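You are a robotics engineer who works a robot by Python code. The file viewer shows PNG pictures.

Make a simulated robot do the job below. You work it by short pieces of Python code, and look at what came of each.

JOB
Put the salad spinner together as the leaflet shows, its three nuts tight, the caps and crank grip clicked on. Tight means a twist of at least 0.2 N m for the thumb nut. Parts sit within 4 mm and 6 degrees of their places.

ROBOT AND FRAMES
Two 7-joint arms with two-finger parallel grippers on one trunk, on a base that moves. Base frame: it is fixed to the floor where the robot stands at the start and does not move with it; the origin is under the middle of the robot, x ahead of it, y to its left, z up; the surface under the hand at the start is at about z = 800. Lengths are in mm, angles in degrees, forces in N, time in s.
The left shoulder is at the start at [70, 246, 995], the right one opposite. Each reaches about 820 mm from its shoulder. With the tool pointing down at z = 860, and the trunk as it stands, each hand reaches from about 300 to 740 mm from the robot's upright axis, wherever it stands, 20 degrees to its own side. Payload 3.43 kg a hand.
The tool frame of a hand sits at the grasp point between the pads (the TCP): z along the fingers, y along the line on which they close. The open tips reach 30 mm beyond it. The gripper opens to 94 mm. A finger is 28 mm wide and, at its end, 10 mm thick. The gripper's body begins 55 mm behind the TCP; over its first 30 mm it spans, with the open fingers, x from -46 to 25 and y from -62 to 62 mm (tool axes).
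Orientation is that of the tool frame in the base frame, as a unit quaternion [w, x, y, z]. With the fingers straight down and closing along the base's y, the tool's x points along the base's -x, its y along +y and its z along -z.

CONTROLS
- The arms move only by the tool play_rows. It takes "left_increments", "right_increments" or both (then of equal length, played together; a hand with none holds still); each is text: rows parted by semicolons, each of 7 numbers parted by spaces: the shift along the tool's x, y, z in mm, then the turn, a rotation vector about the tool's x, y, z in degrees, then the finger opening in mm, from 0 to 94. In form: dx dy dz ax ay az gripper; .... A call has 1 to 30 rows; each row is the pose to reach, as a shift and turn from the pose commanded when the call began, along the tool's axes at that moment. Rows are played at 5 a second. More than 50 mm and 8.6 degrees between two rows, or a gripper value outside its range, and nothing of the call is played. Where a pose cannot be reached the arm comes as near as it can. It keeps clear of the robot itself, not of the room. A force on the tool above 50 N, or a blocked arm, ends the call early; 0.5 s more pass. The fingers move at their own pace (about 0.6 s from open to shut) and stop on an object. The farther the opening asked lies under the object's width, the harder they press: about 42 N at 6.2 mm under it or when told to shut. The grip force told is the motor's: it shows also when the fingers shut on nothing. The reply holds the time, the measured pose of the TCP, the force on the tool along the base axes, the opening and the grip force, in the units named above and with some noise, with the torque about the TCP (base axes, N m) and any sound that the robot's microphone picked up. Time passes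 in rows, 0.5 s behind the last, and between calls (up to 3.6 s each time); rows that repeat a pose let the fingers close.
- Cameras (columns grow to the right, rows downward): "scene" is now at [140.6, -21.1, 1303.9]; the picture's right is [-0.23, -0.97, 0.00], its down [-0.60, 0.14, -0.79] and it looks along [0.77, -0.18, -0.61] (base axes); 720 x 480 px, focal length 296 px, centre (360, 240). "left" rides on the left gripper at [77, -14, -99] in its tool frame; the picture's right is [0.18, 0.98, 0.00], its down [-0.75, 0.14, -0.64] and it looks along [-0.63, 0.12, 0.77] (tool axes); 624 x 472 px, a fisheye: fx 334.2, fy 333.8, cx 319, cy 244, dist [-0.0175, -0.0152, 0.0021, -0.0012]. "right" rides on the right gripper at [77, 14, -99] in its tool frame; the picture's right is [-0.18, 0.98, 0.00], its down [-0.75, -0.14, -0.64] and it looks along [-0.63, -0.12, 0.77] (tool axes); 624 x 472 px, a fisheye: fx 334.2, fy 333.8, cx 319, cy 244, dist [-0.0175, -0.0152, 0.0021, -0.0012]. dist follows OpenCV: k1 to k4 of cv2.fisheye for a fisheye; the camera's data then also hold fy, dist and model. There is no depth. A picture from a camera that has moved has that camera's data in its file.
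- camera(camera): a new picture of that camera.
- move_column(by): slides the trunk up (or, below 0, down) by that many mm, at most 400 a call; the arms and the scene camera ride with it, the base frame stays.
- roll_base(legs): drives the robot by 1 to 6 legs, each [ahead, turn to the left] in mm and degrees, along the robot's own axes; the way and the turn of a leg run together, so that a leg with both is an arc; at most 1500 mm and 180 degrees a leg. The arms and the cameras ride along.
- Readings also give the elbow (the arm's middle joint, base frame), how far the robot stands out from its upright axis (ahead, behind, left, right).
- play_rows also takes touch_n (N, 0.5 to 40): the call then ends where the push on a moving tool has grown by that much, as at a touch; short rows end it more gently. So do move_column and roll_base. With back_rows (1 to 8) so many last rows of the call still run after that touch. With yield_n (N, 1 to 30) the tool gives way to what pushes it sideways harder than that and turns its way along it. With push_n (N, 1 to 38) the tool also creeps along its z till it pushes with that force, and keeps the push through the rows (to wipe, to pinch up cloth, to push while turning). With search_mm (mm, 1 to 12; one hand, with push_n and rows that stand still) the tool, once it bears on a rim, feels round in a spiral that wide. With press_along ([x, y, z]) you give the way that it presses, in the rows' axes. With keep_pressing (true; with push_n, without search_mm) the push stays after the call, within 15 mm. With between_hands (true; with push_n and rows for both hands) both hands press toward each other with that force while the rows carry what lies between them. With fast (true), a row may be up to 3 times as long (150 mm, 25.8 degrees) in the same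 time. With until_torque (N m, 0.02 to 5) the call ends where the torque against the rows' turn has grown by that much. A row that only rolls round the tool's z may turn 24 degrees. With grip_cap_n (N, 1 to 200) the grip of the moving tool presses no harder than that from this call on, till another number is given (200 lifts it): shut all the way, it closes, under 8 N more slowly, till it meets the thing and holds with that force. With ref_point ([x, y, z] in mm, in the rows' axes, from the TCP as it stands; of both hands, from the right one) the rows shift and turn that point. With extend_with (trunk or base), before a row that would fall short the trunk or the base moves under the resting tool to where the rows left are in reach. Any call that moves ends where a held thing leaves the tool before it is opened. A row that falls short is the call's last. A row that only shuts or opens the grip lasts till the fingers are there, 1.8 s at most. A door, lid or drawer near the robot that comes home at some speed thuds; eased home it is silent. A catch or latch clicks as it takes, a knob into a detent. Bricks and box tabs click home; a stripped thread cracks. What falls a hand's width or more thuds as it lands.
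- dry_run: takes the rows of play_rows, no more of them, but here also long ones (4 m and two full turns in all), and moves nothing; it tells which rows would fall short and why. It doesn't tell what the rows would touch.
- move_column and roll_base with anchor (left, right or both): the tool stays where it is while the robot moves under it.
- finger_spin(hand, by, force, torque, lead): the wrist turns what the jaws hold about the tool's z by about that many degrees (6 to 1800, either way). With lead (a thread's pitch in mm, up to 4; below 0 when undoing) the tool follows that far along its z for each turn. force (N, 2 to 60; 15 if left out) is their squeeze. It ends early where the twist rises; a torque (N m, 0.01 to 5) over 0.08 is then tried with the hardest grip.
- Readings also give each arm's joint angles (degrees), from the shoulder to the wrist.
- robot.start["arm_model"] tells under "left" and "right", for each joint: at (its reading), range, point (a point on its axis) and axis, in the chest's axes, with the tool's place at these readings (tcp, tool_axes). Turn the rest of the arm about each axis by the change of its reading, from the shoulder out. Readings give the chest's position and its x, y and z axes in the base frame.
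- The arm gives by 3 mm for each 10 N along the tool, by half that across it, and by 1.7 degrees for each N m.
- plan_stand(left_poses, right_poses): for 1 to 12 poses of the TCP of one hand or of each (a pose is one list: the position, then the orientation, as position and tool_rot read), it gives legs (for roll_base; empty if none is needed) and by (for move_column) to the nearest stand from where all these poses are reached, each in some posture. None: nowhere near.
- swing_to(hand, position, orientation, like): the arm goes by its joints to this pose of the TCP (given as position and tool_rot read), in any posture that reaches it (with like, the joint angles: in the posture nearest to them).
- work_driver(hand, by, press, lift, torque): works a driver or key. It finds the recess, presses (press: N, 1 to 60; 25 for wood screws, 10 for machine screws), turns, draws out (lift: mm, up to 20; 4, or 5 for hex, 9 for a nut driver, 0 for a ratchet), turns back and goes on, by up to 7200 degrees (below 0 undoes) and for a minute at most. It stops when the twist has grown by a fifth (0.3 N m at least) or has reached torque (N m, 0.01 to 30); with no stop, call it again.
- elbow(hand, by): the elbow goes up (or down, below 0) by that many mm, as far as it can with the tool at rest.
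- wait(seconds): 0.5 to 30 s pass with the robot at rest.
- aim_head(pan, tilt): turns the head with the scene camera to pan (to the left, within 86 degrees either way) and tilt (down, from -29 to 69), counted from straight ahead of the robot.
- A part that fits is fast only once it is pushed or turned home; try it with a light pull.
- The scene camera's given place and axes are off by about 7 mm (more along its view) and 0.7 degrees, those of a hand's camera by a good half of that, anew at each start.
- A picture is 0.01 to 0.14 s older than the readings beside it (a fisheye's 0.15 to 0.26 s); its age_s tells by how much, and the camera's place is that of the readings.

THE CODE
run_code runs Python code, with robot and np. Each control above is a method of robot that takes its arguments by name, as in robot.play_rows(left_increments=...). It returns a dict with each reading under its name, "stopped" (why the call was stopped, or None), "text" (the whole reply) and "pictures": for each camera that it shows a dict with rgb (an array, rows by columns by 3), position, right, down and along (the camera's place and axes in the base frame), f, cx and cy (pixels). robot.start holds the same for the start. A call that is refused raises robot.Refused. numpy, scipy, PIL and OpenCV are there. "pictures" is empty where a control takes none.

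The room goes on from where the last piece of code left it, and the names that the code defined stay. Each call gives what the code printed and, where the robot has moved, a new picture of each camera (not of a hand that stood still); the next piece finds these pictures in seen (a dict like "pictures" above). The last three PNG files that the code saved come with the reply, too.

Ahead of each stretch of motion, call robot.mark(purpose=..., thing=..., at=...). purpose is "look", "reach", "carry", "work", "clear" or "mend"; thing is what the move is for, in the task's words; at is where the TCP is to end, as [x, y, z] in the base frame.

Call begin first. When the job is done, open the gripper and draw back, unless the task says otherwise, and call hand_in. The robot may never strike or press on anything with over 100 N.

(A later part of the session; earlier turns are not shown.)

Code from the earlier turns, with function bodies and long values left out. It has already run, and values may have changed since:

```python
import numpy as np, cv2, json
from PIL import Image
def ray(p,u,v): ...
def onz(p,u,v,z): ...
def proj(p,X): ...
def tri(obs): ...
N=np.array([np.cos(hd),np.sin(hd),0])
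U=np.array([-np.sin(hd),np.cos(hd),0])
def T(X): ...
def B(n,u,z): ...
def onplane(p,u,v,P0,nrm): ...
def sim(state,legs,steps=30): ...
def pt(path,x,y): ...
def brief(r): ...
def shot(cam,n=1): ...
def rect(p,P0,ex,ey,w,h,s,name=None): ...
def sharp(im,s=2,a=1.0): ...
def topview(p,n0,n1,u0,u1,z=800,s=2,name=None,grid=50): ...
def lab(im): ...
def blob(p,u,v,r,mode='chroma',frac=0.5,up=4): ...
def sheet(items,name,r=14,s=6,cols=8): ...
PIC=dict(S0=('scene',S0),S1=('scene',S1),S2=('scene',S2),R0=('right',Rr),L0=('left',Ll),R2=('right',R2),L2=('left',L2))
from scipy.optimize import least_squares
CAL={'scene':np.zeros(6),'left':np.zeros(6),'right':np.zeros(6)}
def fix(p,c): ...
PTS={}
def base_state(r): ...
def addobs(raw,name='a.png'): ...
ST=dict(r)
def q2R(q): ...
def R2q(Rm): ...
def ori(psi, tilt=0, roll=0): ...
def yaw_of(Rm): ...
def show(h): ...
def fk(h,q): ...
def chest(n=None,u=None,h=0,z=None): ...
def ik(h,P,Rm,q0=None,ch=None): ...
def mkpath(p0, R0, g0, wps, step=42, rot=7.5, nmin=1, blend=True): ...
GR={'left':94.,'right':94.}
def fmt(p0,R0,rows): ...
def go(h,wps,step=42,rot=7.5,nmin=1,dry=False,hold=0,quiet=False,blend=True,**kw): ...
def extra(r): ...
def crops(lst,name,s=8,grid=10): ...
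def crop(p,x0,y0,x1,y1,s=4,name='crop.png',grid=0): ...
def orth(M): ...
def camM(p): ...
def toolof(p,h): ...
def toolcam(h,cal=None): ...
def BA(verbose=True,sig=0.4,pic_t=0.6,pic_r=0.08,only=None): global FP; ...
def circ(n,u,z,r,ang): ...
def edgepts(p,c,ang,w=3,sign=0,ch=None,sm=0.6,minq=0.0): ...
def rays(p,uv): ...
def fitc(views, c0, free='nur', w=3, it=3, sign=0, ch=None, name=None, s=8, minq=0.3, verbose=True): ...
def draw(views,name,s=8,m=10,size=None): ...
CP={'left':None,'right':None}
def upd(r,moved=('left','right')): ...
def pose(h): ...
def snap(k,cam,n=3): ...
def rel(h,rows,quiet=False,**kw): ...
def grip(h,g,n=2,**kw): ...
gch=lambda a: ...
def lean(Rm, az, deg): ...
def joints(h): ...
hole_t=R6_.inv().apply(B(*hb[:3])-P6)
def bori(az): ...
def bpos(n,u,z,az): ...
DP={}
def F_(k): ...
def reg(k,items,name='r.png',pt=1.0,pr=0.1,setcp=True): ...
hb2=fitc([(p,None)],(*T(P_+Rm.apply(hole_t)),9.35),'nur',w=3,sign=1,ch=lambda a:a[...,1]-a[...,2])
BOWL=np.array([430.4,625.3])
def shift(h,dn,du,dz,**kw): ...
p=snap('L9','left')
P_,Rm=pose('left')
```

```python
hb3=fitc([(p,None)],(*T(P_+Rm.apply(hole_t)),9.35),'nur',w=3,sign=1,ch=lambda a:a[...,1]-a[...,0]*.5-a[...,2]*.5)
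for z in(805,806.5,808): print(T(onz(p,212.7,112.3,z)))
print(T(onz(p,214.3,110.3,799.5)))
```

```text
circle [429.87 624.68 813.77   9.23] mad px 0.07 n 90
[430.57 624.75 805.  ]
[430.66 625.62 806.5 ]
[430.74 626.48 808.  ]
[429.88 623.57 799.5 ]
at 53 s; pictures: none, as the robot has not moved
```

```python
r=shift('left',0.3,0.3,-12.5,nmin=5,touch_n=4)
p=snap('L10','left'); P_,Rm=pose('left'); print(T(P_+Rm.apply(hole_t)))
crops([(p,180,90,55,55),(p,300,140,75,75)],'a.png',9)
```

```text
left T [492.22 683.41 899.4 ] yaw -45.2 lean(n,u) -6.57 -6.24 open 3.8 grip 42.2 F(n,u,z) [-0.2   0.22 -0.5 ] Tq [0.14, -0.12, 0.01] t 54.5 stop: stopped in row 5 (left hand): the force on the tool changed by as much as was asked; the commanded pose now lies on the row's line, as far along as the tool got
   > left joints allow a turn about the tool's z of: [210.0, -200.0]
   > stopped in row 5 (left hand): the force on the tool changed by as much as was asked; the commanded pose now lies on the row's line, as far along as the tool got
L10 tool by cam [492.1  683.16 898.8 ] yaw -45.40 lean -6.52 -6.35
[430.83 622.27 806.45]
at 55 s; pictures: scene, left, a.png
```

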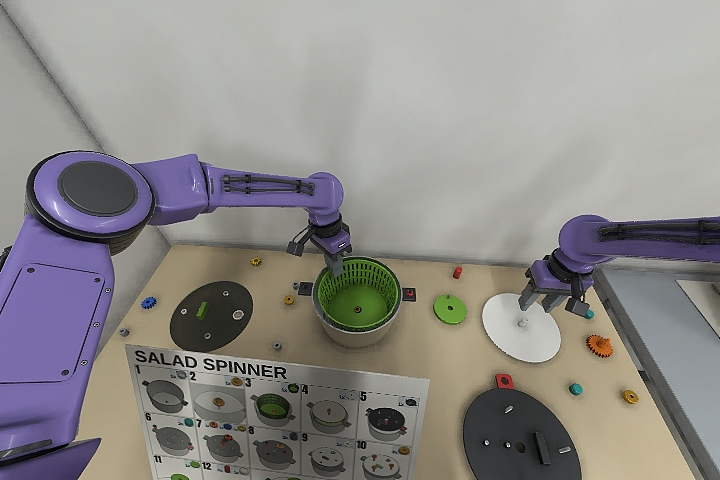

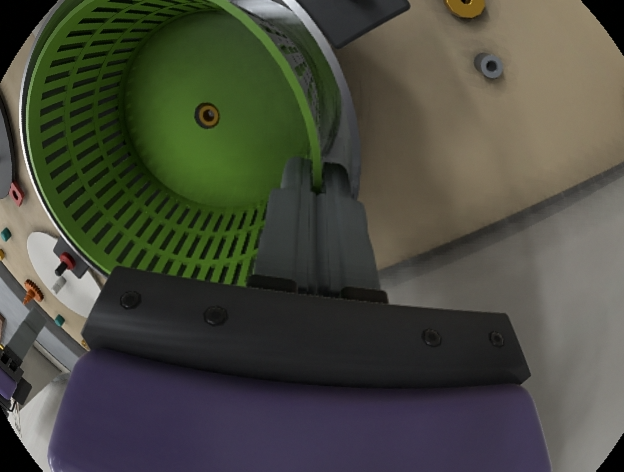

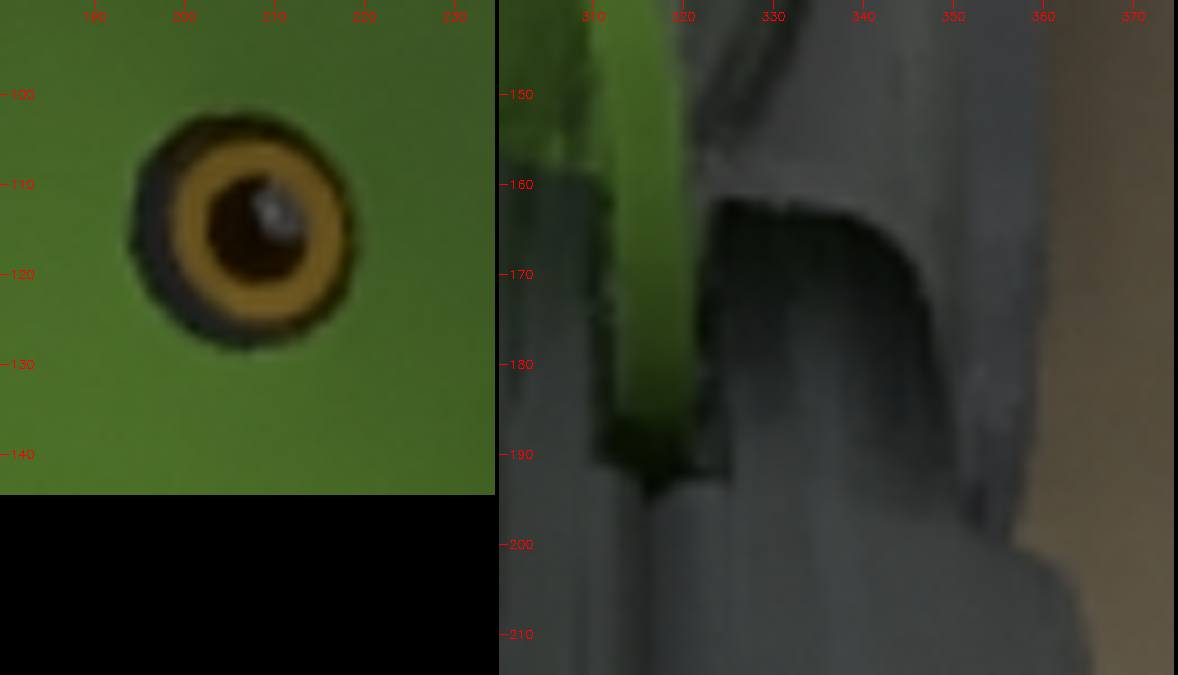

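```python
r=rel('left',[[0,-1.2,0,0,0,0,4.5],[0,-1.8,-1,0,0,0,7.5],[0,-2,-6,0,0,0,7.5],[0,-2.5,-14,0,0,0,8],[0,-3.5,-26,0,0,0,9],[0,-5,-45,0,0,0,14],[0,-6,-60,0,0,0,20]])
p=snap('L11','left'); crop(p,90,10,380,260,4,'a.png',20);
```

```text
left T [494.17 687.21 959.7 ] yaw -44.8 lean(n,u) -6.67 -6.38 open 20.2 grip 0.1 F(n,u,z) [-1.07 -0.16 -1.  ] Tq [0.03, -0.04, 0.02] t 56.4 stop: None
   > left joints allow a turn about the tool's z of: [240.0, -190.0]
L11 tool by cam [495.31 686.13 960.95] yaw -44.81 lean -6.61 -6.31
at 56 s; pictures: scene, left, a.png
```

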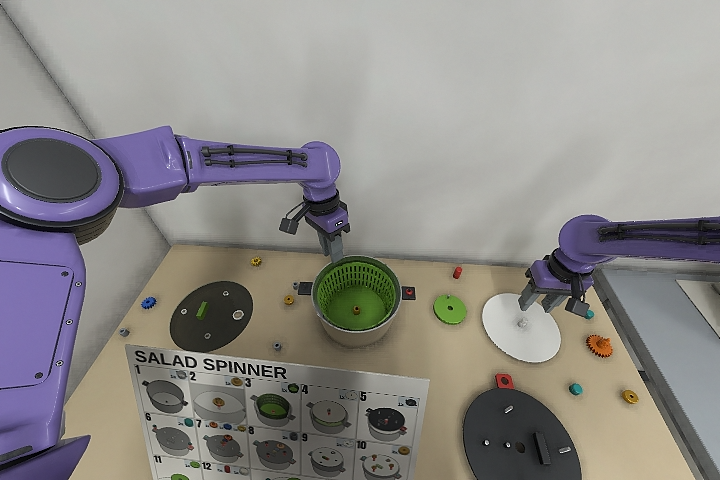

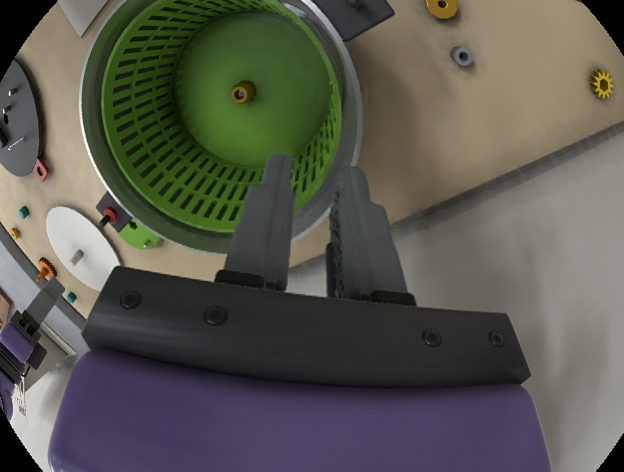

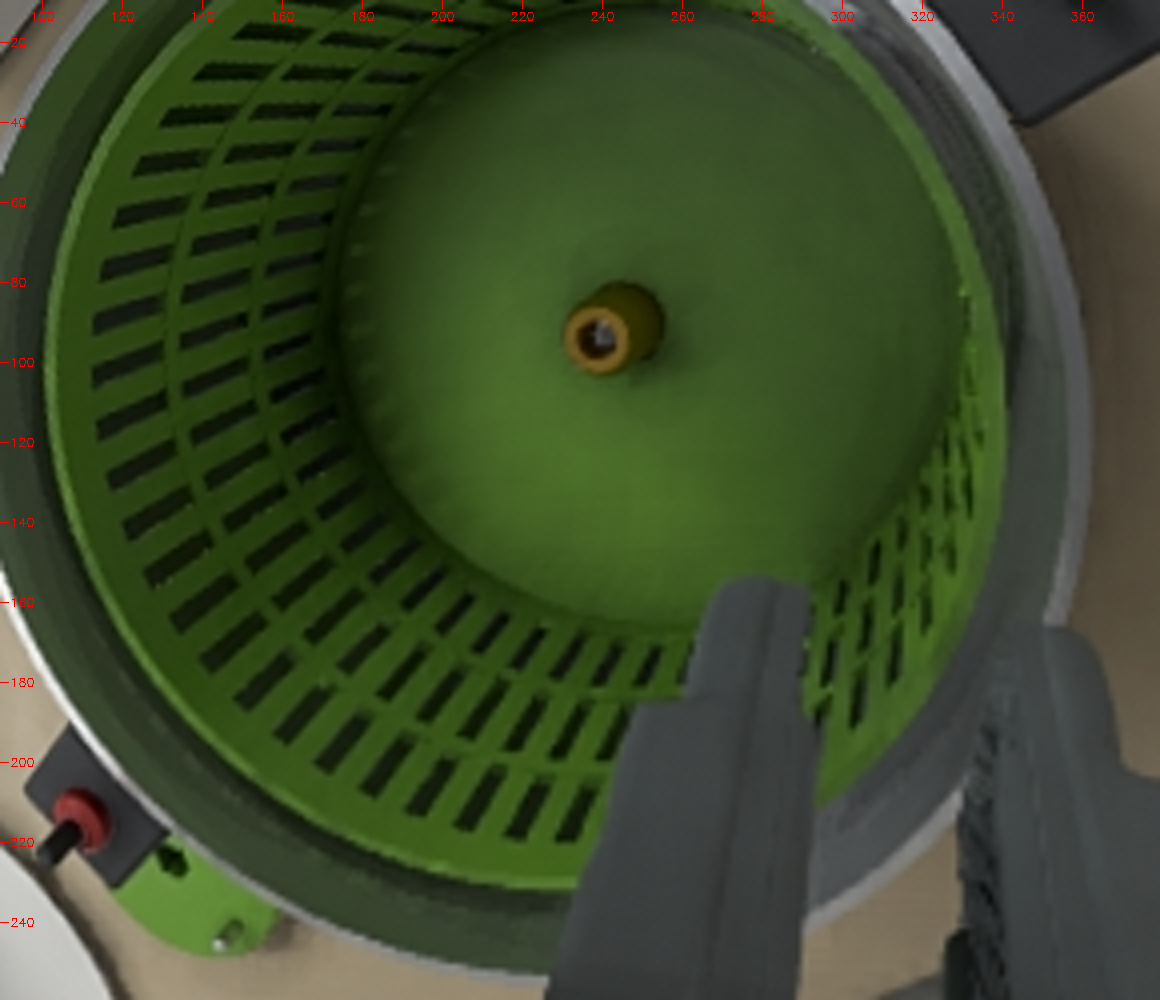

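```python
p=reg('L11',[('sp1',15,'chroma'),('yellow',20,'all'),('teal1',9,'chroma'),('teal2',8,'chroma')],name=None)
S6=snap('S6','scene')
rb=fitc([(p,[(-120,-20),(100,200)]),(S6,None)],(*BOWL,874,87.2),'nuz',w=5,sign=-1,ch=gch,name='a.png',s=3)
print(T(onz(p,238.7,94.5,806)),T(onz(p,101,223.5,903.3)),T(onz(p,351,2.5,903.3)))
robot.mark(purpose='clear',thing='basket',at=list(B(440,900,1010)))
r=go('left',[(B(480,740,1000),ori(-35),30),(B(440,900,1010),ori(-10),44)],hold=1); joints('left')
p=F_('R10')
pl=fitc([(p,[(-35,25),(60,300)]),(F_('S4'),None),(F_('R3'),[(60,240)])],(440,232,783,88),'nuzr',w=6,sign=-1,ch=lambda a:a[...,2],name='b.png',s=3)
```

```text
reg L11 before {'sp1': [-1.0, -1.6], 'yellow': [-0.2, -2.2], 'teal1': [0.5, -0.8], 'teal2': [0.9, -0.5]} after 0.6
  tool [494.28 686.46 959.89] shift [-1.02  0.32 -1.06]
circle [432.84 626.01 876.6   87.2 ] mad px 0.25 n 126
[432.86 624.94 806.  ] [437.66 509.15 903.3 ] [429.85 740.07 903.3 ]
left T [ 440.65  900.4  1008.7 ] yaw -10.2 lean(n,u) 0.03 -0.11 open 44.0 grip 0.0 F(n,u,z) [-0.28  0.15 -0.1 ] Tq [0.01, -0.0, 0.0] t 58.8 stop: None
   > left joints allow a turn about the tool's z of: [230.0, -190.0]
left q [148.3, 37.2, 17.7, 101.8, -27.4, -72.4, 34.0] elbow [ 156. 1007. 1341.] wrist [ 441.  900. 1199.] stands [564.0, 272.0, 491.0, 468.0] chest [ -62.3  590.  1154.5]
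circle [438.62 228.54 782.31  89.2 ] mad px 0.25 n 206
at 59 s; pictures: scene, left, a.png, b.png
```

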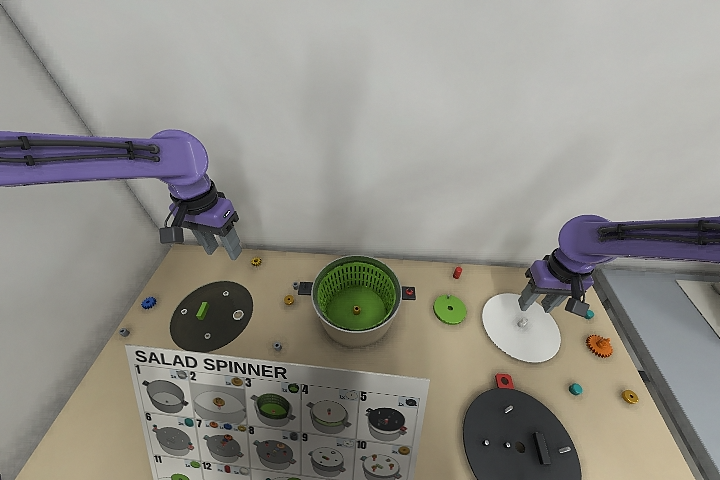

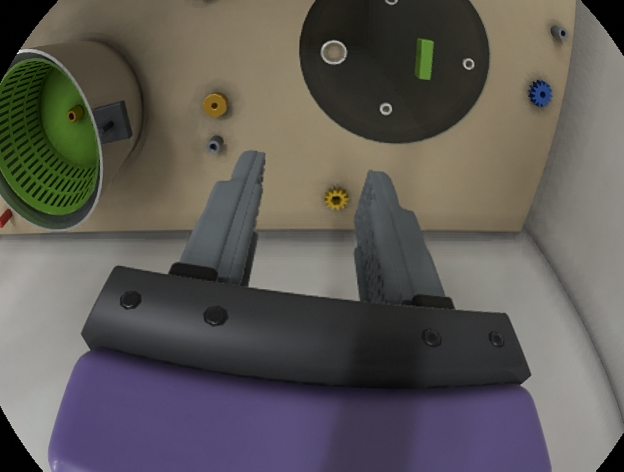

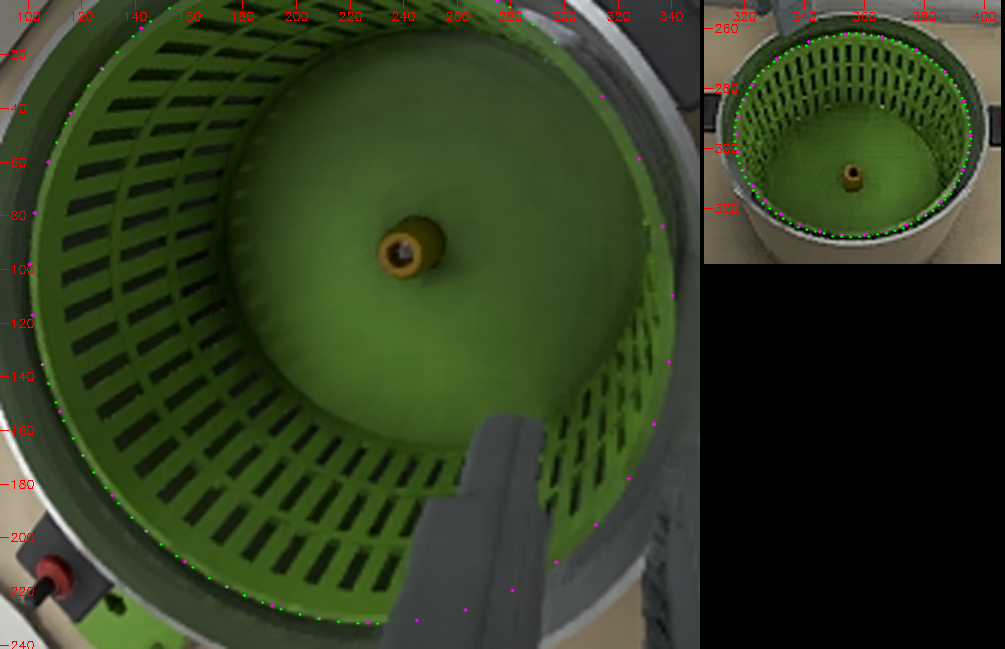

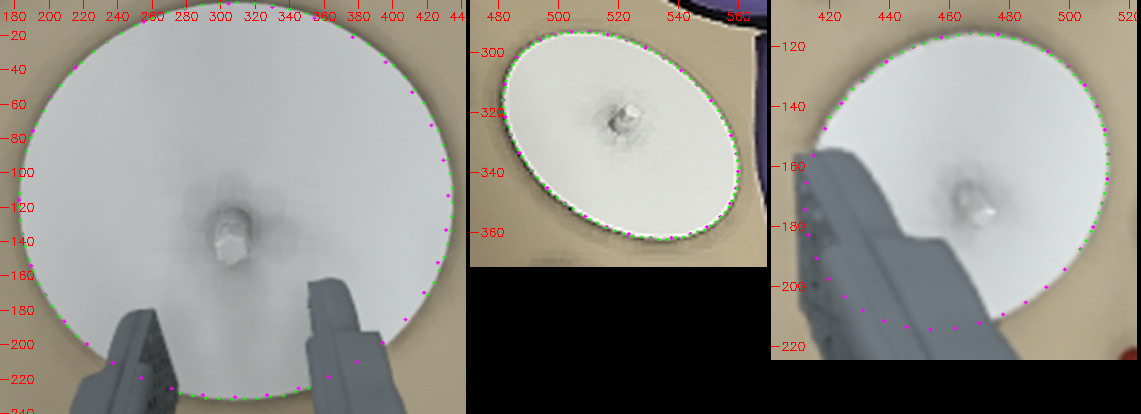

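```python
BOWL=np.array([433.0,625.0])
p=reg('R10',[('teal2',17,'chroma'),('nut2',16,'all'),('red',24,'chroma'),('ghole',11,'dark'),('nut1h',5,'dark')],name=None)
p3=reg('R3',[('teal2',11,'chroma'),('teal1',12,'chroma'),('nut2',11,'all'),('red',12,'chroma'),('ghole',6,'dark'),('nut1h',5,'dark')],name=None,setcp=False)
bch=lambda a:a[...,2]
pl=fitc([(p,[(-10,25),(60,300)]),(F_('S4'),None),(p3,[(60,240)]),(F_('S2'),None),(F_('L11'),[(-120,60)])],(438.5,230,785,89.5),'nuzr',w=6,it=4,sign=-1,ch=bch,name='b.png',s=3)
for z in(783,786,789): c=fitc([(p,[(-10,25),(60,300)])],(*pl[:2],z,pl[3]),'nur',w=6,sign=-1,ch=bch)
crops([(F_('S0'),350,190,65,42),(F_('S1'),640,118,80,72)],'a.png',9)
print(T(onplane(p,306,145,B(pl[0],0,0),N)),T(onplane(p,307,120,B(pl[0]-7,0,0),N)))
Image.fromarray(rect(p,B(pl[0]+15,pl[1]+15,811),-U,-N,30,30,25)).save('c.png')
```

```text
reg R10 before {'teal2': [-0.5, -0.6], 'nut2': [-0.7, -0.7], 'red': [-0.5, -0.7], 'ghole': [-0.3, -0.7], 'nut1h': [-0.4, -0.5]} after 0.1
  tool [441.4  232.4  896.09] shift [-0.55 -0.34 -0.19]
reg R3 before {'teal2': [0.7, -0.4], 'teal1': [1.3, -1.0], 'nut2': [1.1, -0.3], 'red': [0.9, -0.4], 'ghole': [0.9, -0.5], 'nut1h': [1.0, -0.5]} after 0.4
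  tool [ 264.32   23.17 1119.34] shift [-0.6   1.    0.27]
circle [437.87 229.29 784.11  89.26] mad px 0.14 n 315
circle [438.43 229.23 783.    89.8 ] mad px 0.11 n 66
circle [437.34 229.52 786.    88.57] mad px 0.11 n 66
circle [436.25 229.81 789.    87.34] mad px 0.11 n 66
[437.87 229.1  811.7 ] [430.87 230.27 784.35]
at 59 s; pictures: b.png, a.png, c.png
```

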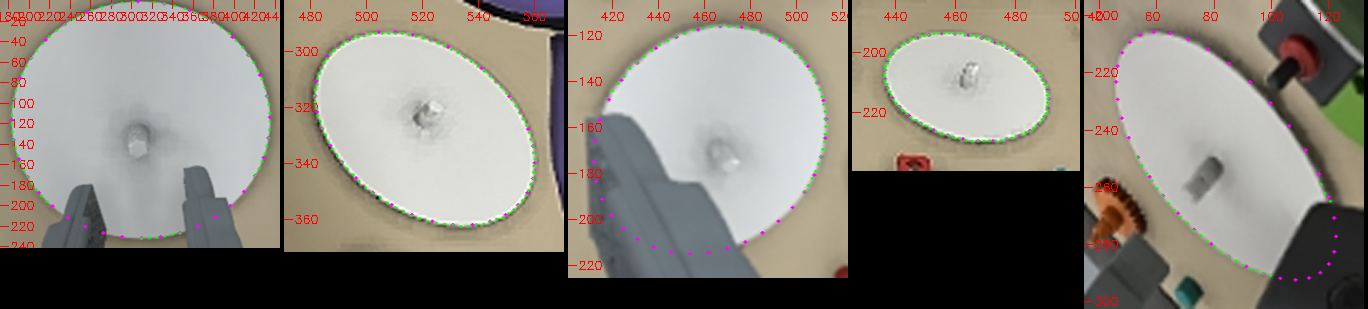

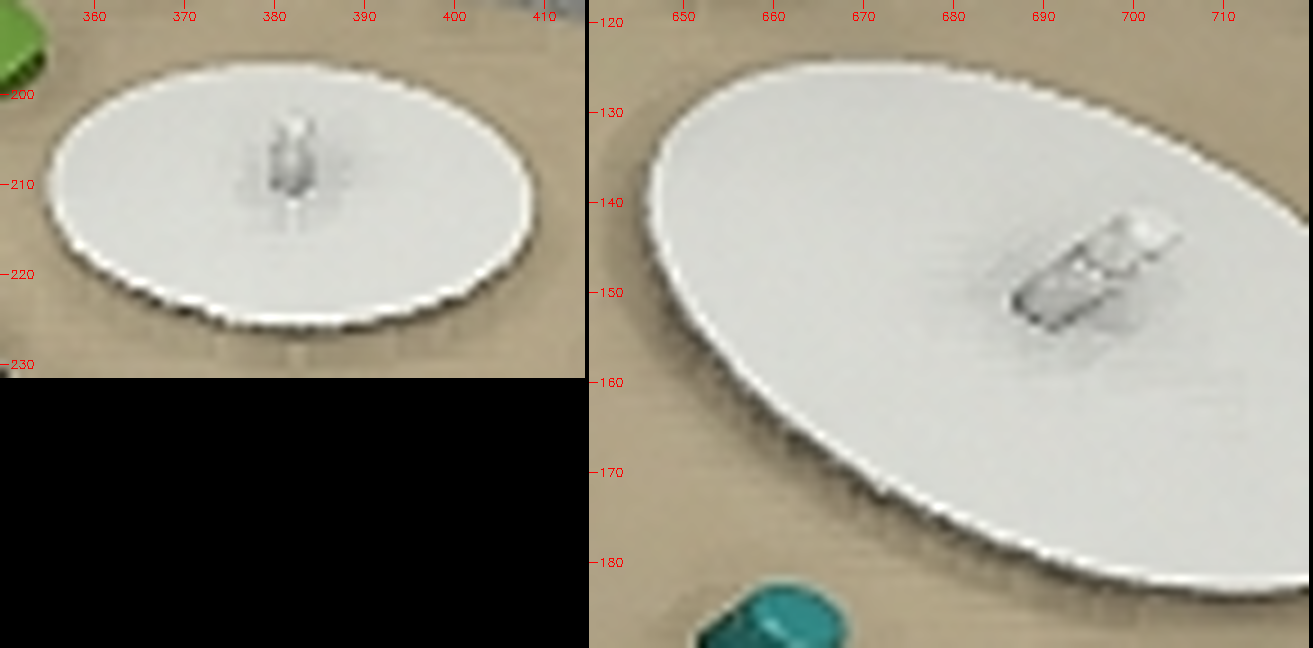

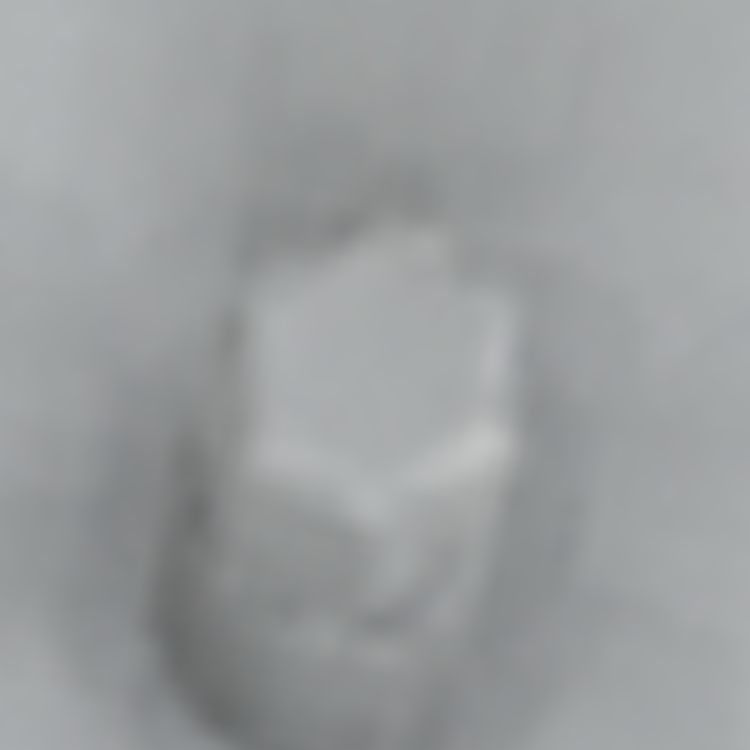

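```python
robot.mark(purpose='reach',thing='drive plate',at=list(B(438,229.3,818.5)))
r=go('right',[(B(438.0,229.3,818.5),ori(0),28)],step=30)
r=grip('right',0,1)
p=snap('R11','right'); P_,Rm=pose('right')
for z in(783.5,785): 
    c=fitc([(p,[(60,300)])],(438,229.3,z,89.3),'nur',w=6,sign=-1,ch=bch,name='a.png',s=2); print(Rm.inv().apply(B(*c[:3])-P_))
crop(p,270,140,360,250,8,'b.png',10);
```

```text
right T [436.1 228.9 819. ] yaw -0.3 lean(n,u) -0.11 -0.04 open 27.6 grip 0.0 F(n,u,z) [ 0.24  0.63 -0.4 ] Tq [0.01, -0.0, 0.01] t 60.2 stop: None
   > right joints allow a turn about the tool's z of: [210.0, -220.0]
right T [436.16 228.68 818.7 ] yaw -0.0 lean(n,u) -0.11 -0.04 open 12.8 grip 41.9 F(n,u,z) [-0.41  0.3   1.1 ] Tq [-0.05, 0.05, 0.05] t 60.7 stop: None
   > right joints allow a turn about the tool's z of: [210.0, -220.0]
R11 tool by cam [435.97 230.04 817.53] yaw -0.08 lean -0.06 -0.00
circle [436.92 229.67 783.5   89.57] mad px 0.08 n 60
[-0.98 -0.37 34.02]
circle [436.03 229.87 785.    88.61] mad px 0.08 n 60
[-0.09 -0.16 32.53]
at 61 s; pictures: scene, right, a.png, b.png
```

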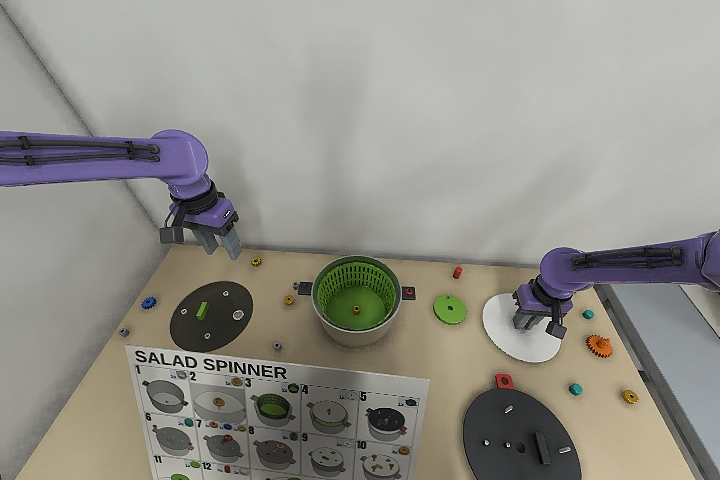

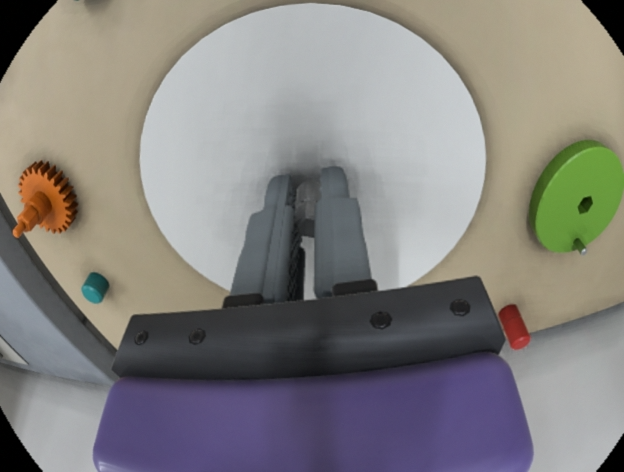

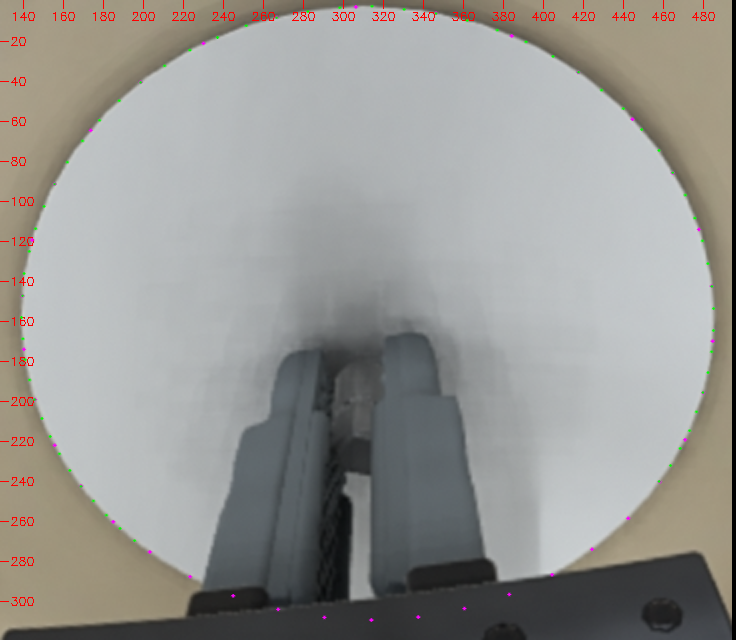

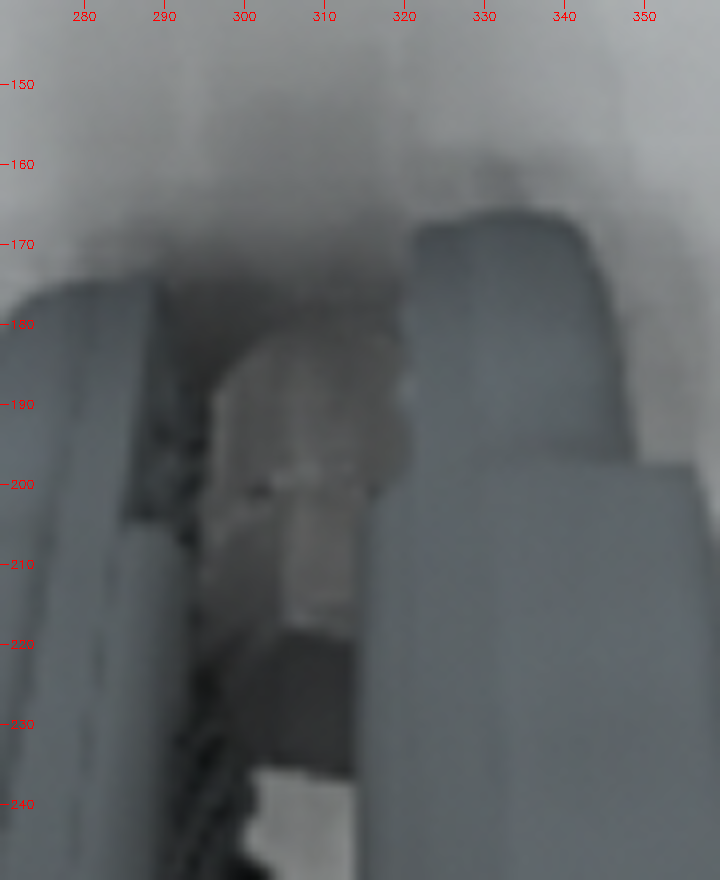

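```python
robot.mark(purpose='carry',thing='drive plate',at=list(B(*BOWL,914)))
r=go('right',[(B(436,236,870),ori(0)),(B(434,380,965),ori(0)),(B(432.5,590,968),ori(0)),(B(432.3,625.3,955),ori(0)),(B(432.3,625.3,933),ori(0))],hold=1); joints('right')
p=snap('R12','right'); P_,Rm=pose('right'); pc=T(P_+Rm.apply([-0.7,-0.3,33.6])); print(pc)
draw([(p,[(*BOWL,888.7,101),(*pc,89.3),(BOWL[0]+3.9,BOWL[1]-116.3,903.3,3),(BOWL[0]-3.9,BOWL[1]+116.3,903.3,3)])],'a.png',2.3)
L12=snap('L12','left'); crop(L12,0,20,160,240,4,'b.png',20);
```

```text
right T [432.43 624.   933.8 ] yaw -0.2 lean(n,u) -0.11 -0.04 open 12.8 grip 41.5 F(n,u,z) [ 0.36  0.05 -1.6 ] Tq [-0.02, -0.03, 0.01] t 64.1 stop: None
   > right joints allow a turn about the tool's z of: [20.0, -280.0]
right q [130.3, -14.1, 33.4, 82.1, -5.7, -59.5, 62.5] elbow [ 236.  430. 1316.] wrist [ 434.  624. 1125.] stands [564.0, 272.0, 492.0, 312.0] chest [ -62.1  590.5 1154. ]
R12 tool by cam [433.78 625.6  934.72] yaw -0.06 lean -0.11 0.13
[434.41 625.38 901.11]
L12 tool by cam [ 439.    900.53 1009.52] yaw -10.21 lean 0.02 -0.14
at 64 s; pictures: scene, right, a.png, b.png
```

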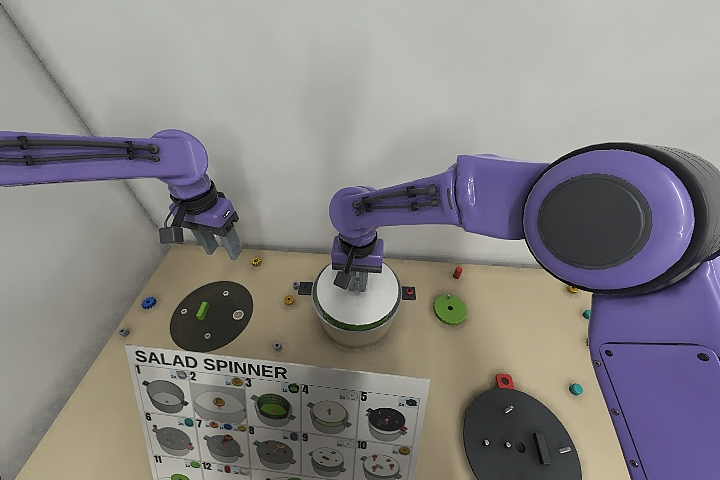

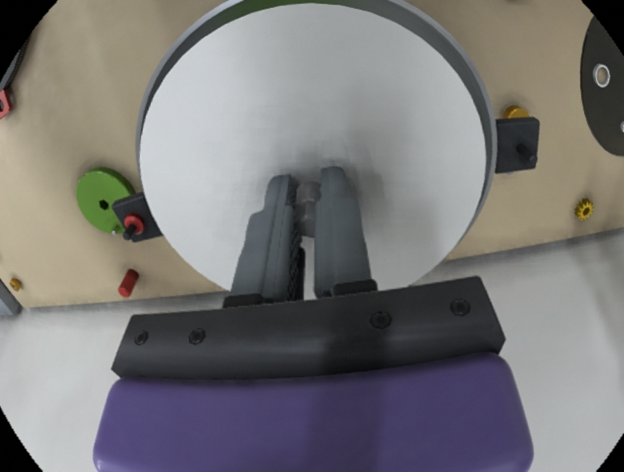

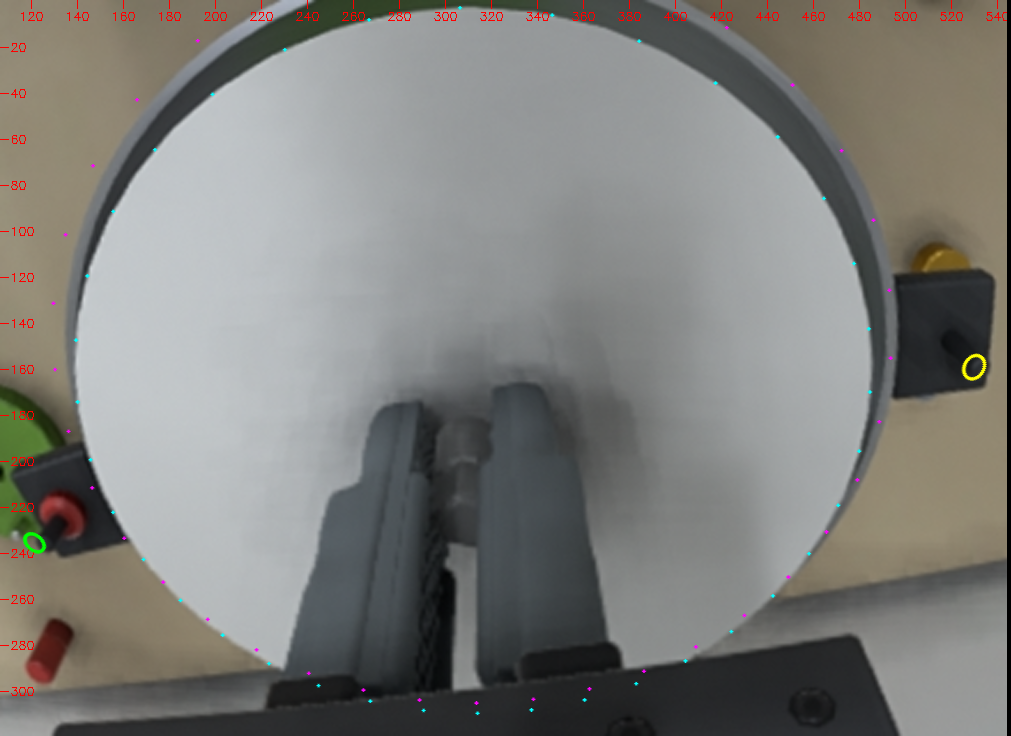

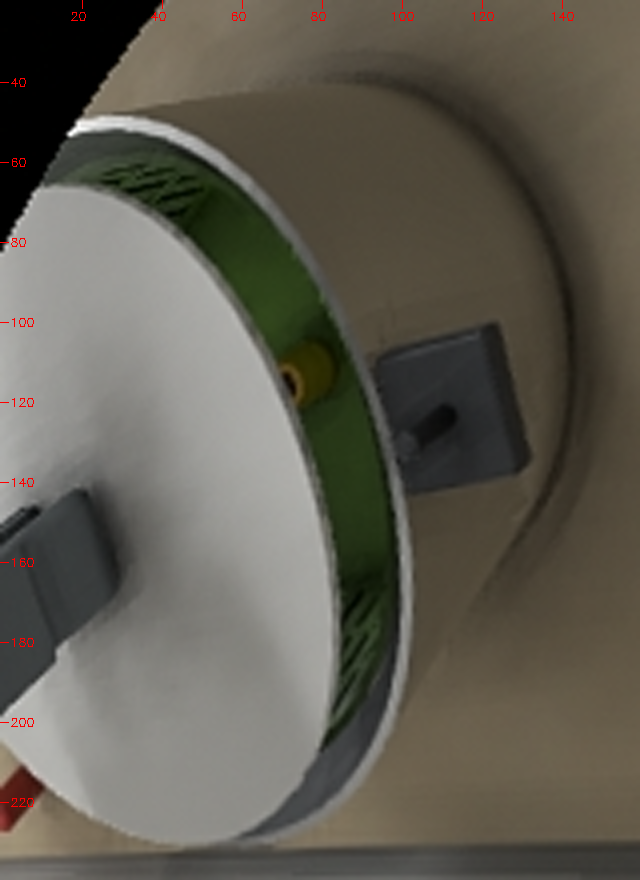

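```python
rch=lambda a:a[...,2]-a[...,0]
c=fitc([(p,[(95,150),(210,262)])],(434,626.5,888.7,100),'nur',w=5,it=4,sign=-1,ch=rch,name='a.png',s=2)
c2=fitc([(p,[(95,150),(210,262)])],(*c[:3],101),'nuz',w=5,it=4,sign=-1,ch=rch)
crops([(p,110,205,40,40),(p,505,130,40,40)],'b.png',14)
print(T(onz(p,125.5,235.8,903.3)),T(onz(p,531,159,903.3)))
c3=fitc([(p,[(110,250)])],(*pc,89.3),'nur',w=4,sign=-1,ch=bch)
```

```text
circle [433.73 627.59 888.7  100.06] mad px 0.10 n 24
circle [434.51 627.43 887.27 101.  ] mad px 0.10 n 24
[437.7  511.61 903.3 ] [429.04 741.9  903.3 ]
circle [434.51 625.44 901.11  89.37] mad px 0.08 n 35
at 64 s; pictures: a.png, b.png
```

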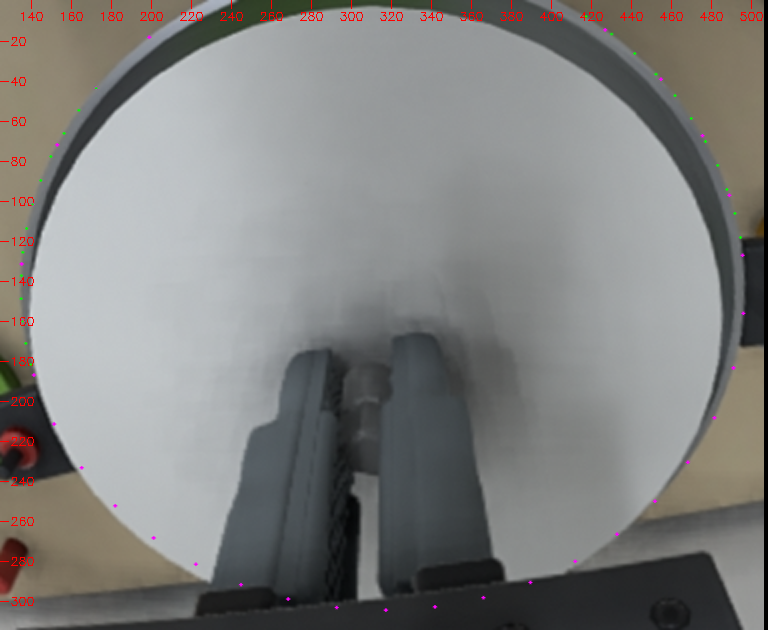

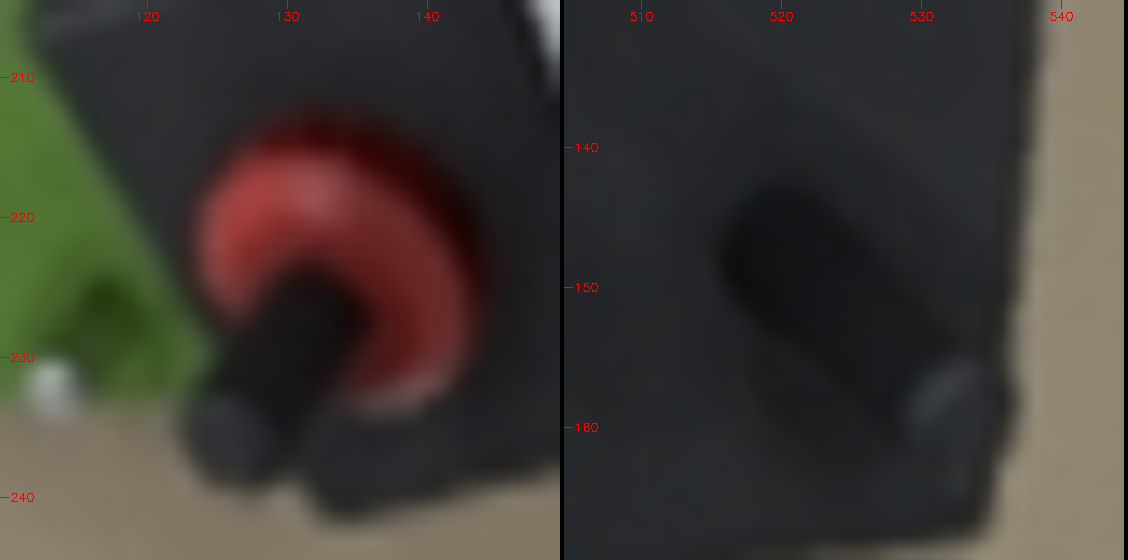

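```python
P_,Rm=pose('right')
r=go('right',[(P_-0.5*N+2.1*U-[0,0,8],Rm),(P_-0.5*N+2.1*U-[0,0,28],Rm)],step=4.5,touch_n=4)
p=snap('R13','right'); P_,Rm=pose('right'); pc=T(P_+Rm.apply([-0.7,-0.3,33.6])); print(pc)
c=fitc([(p,[(70,140),(225,280)])],(434,627,888,100.5),'nur',w=5,it=4,sign=-1,ch=rch,name='a.png',s=2)
c3=fitc([(p,[(70,290)])],(*pc,89.3),'nur',w=4,sign=-1,ch=bch)
```

```text
right T [433.96 624.99 911.3 ] yaw -0.2 lean(n,u) -0.11 -0.04 open 12.8 grip 42.0 F(n,u,z) [-0.26  0.44 -0.9 ] Tq [-0.03, 0.02, -0.03] t 66.3 stop: stopped in row 8 (right hand): the force on the tool changed by as much as was asked; the commanded pose now lies on the row's line, as far along as the tool got
   > right joints allow a turn about the tool's z of: [20.0, -280.0]
   > stopped in row 8 (right hand): the force on the tool changed by as much as was asked; the commanded pose now lies on the row's line, as far along as the tool got
R13 tool by cam [434.16 625.84 911.15] yaw -0.09 lean -0.11 0.01
[434.8  625.55 877.55]
circle [434.13 625.78 888.   100.6 ] mad px 0.12 n 23
circle [434.91 625.51 877.55  89.39] mad px 0.11 n 55
at 66 s; pictures: scene, right, a.png
```

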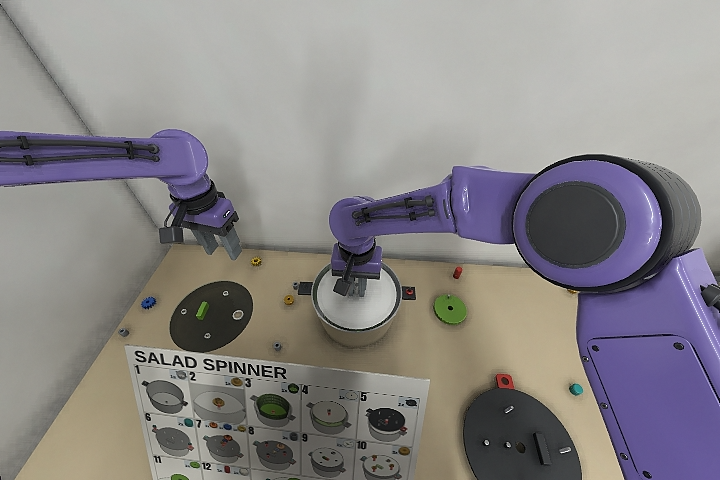

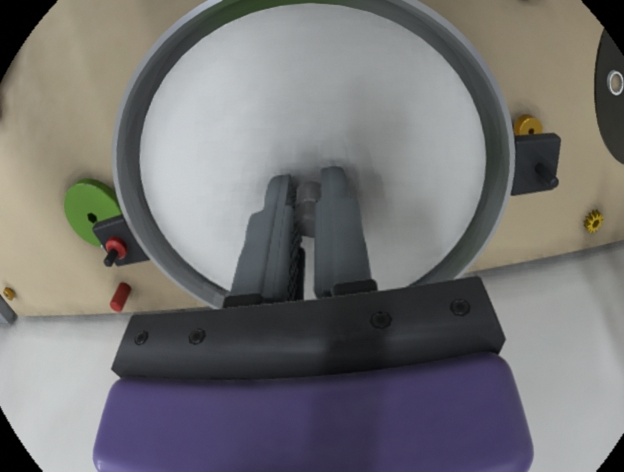

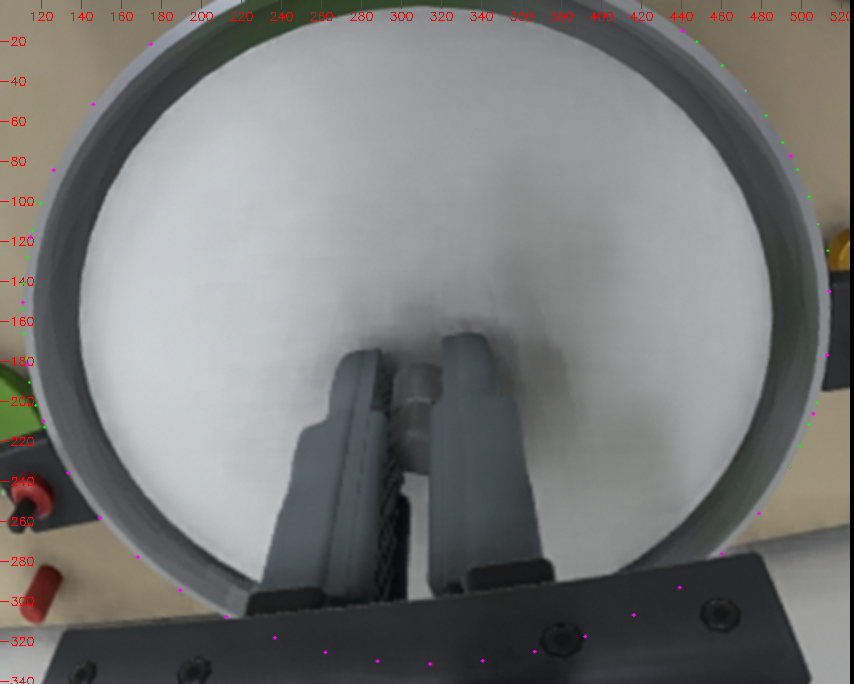

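```python
crops([(F_('S4'),455,368,130,112),(F_('R2'),485,125,100,128)],'a.png',6,10)
def dry(h,wps):
    p0,R0=pose(h); rows=[]
    rows=[(np.array(w[0],float),w[1],GR[h]) for w in wps]
    r=robot.dry_run(**{h+'_increments':fmt(p0,R0,rows)}); print(r['text']); return r
print('yaw 0 -> -90')
dry('right',[(B(433,610,970),ori(0)),(B(300,330,960),ori(0)),(B(186,272,900),ori(0)),(B(186,272,820),ori(0)),(B(200,272,900),ori(0)),(B(380,330,970),ori(-45)),(B(404,624,970),ori(-88)),(B(404,624,925),ori(-88))])
print('yaw 180 -> 90')
dry('right',[(B(433,610,970),ori(20)),(B(300,330,960),ori(100)),(B(186,272,900),ori(179)),(B(186,272,820),ori(179)),(B(200,272,900),ori(179)),(B(380,330,970),ori(135)),(B(404,624,970),ori(92)),(B(404,624,925),ori(92))])
```

```text
yaw 0 -> -90
right hand would fall short: row 3, 4, 5, 6, 7 (row 3: joint 1, 4 at its end (1 is at the shoulder); short by 87.0 mm and 0.0 degrees; another posture of the arm reaches the last pose; with extend_with the robot looks for a place from which the rows are in reach)
yaw 180 -> 90
right hand would fall short: row 3, 4, 5, 6 (row 3: joint 1, 4 at its end (1 is at the shoulder); short by 88.0 mm and 48.0 degrees; another posture of the arm reaches the last pose; with extend_with the robot looks for a place from which the rows are in reach)
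at 66 s; pictures: scene, a.png
```

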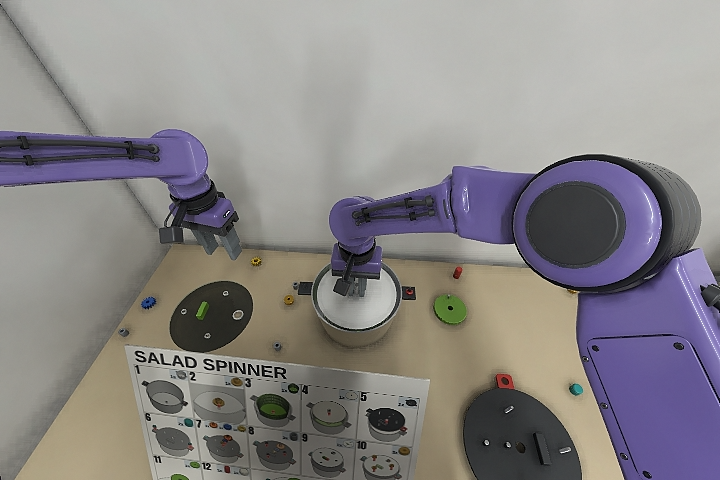

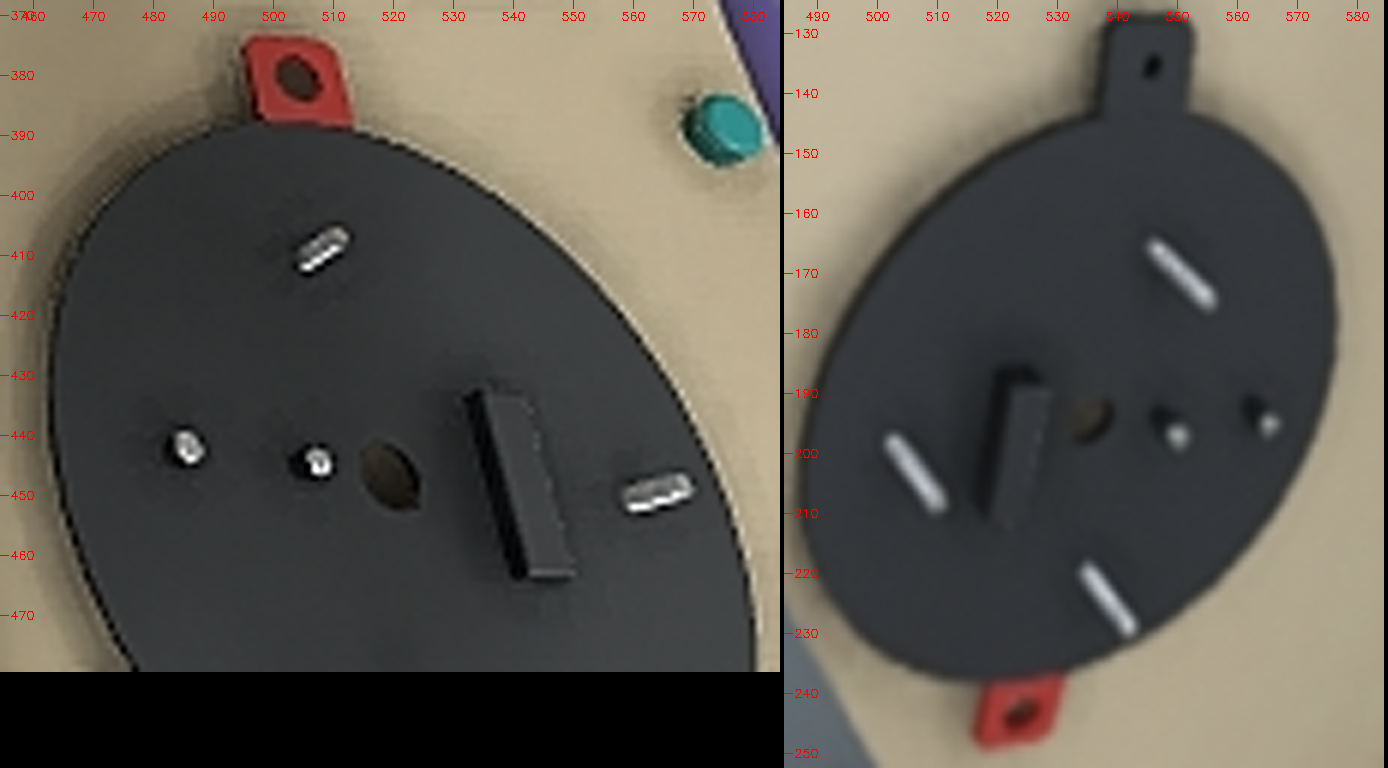

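```python
dry('right',[(B(433,610,970),ori(0)),(B(380,300,930),ori(0)),(B(260,272,870),ori(0)),(B(186,272,850),ori(0)),(B(186,272,820),ori(0))])
print(robot.plan_stand(right_poses=[list(B(186,272,820))+R2q(ori(0)),list(B(186,272,880))+R2q(ori(0)),list(B(404,624,925))+R2q(ori(-88))])['text'])
for n0,z0 in[(-62,1154),(-62,1255),(-110,1255),(-140,1200),(-160,1154),(-130,1154)]:
    q=np.array(ST['right_joint angles']); out=[]
    for tg in[(380,300,930,0),(260,272,880,0),(186,272,870,0),(186,272,820,0),(260,272,900,0),(380,330,970,-45),(404,624,970,-88),(404,624,925,-88)]:
        q,e=ik('right',B(*tg[:3]),ori(tg[3]),q0=q,ch=chest(n0,590.5,0,z0)); out.append((q.round().astype(int).tolist(),round(e)))
    print(n0,z0,out[2],out[3],out[-1])
```

```text
right hand would fall short: row 4, 5 (row 4: joint 4 at its end (1 is at the shoulder); short by 43.0 mm and 0.0 degrees; the last pose is in reach with the trunk moved by 50.0 mm; with extend_with the robot looks for a place from which the rows are in reach)
legs: []
by: 100.0
-62 1154 ([148, 13, -19, 141, 1, -15, -16], 40) ([137, 16, -16, 141, 12, 3, -36], 21) ([137, -20, 30, 89, 4, -52, 144], 0)
-62 1255 ([121, 2, -15, 140, -41, 25, 17], 0) ([109, 1, -14, 132, -38, 29, 15], 0) ([119, -20, 28, 84, -14, -44, 151], 0)
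-110 1255 ([124, 6, -12, 133, -43, 13, 24], 0) ([112, 4, -12, 125, -41, 18, 23], 0) ([113, -20, 25, 71, -9, -51, 146], 0)
-140 1200 ([139, 13, -11, 134, -38, -5, 23], 0) ([126, 10, -10, 129, -38, 4, 22], 0) ([117, -20, 24, 66, 0, -61, 143], 0)
-160 1154 ([150, 20, -10, 134, -40, -20, 30], 0) ([138, 16, -9, 130, -46, -9, 32], 0) ([120, -20, 24, 61, 6, -69, 143], 0)
-130 1154 ([152, 18, -13, 140, -43, -14, 30], 0) ([138, 13, -12, 135, -53, -2, 37], 0) ([126, -20, 25, 71, 5, -63, 142], 0)
at 66 s; pictures: scene
```

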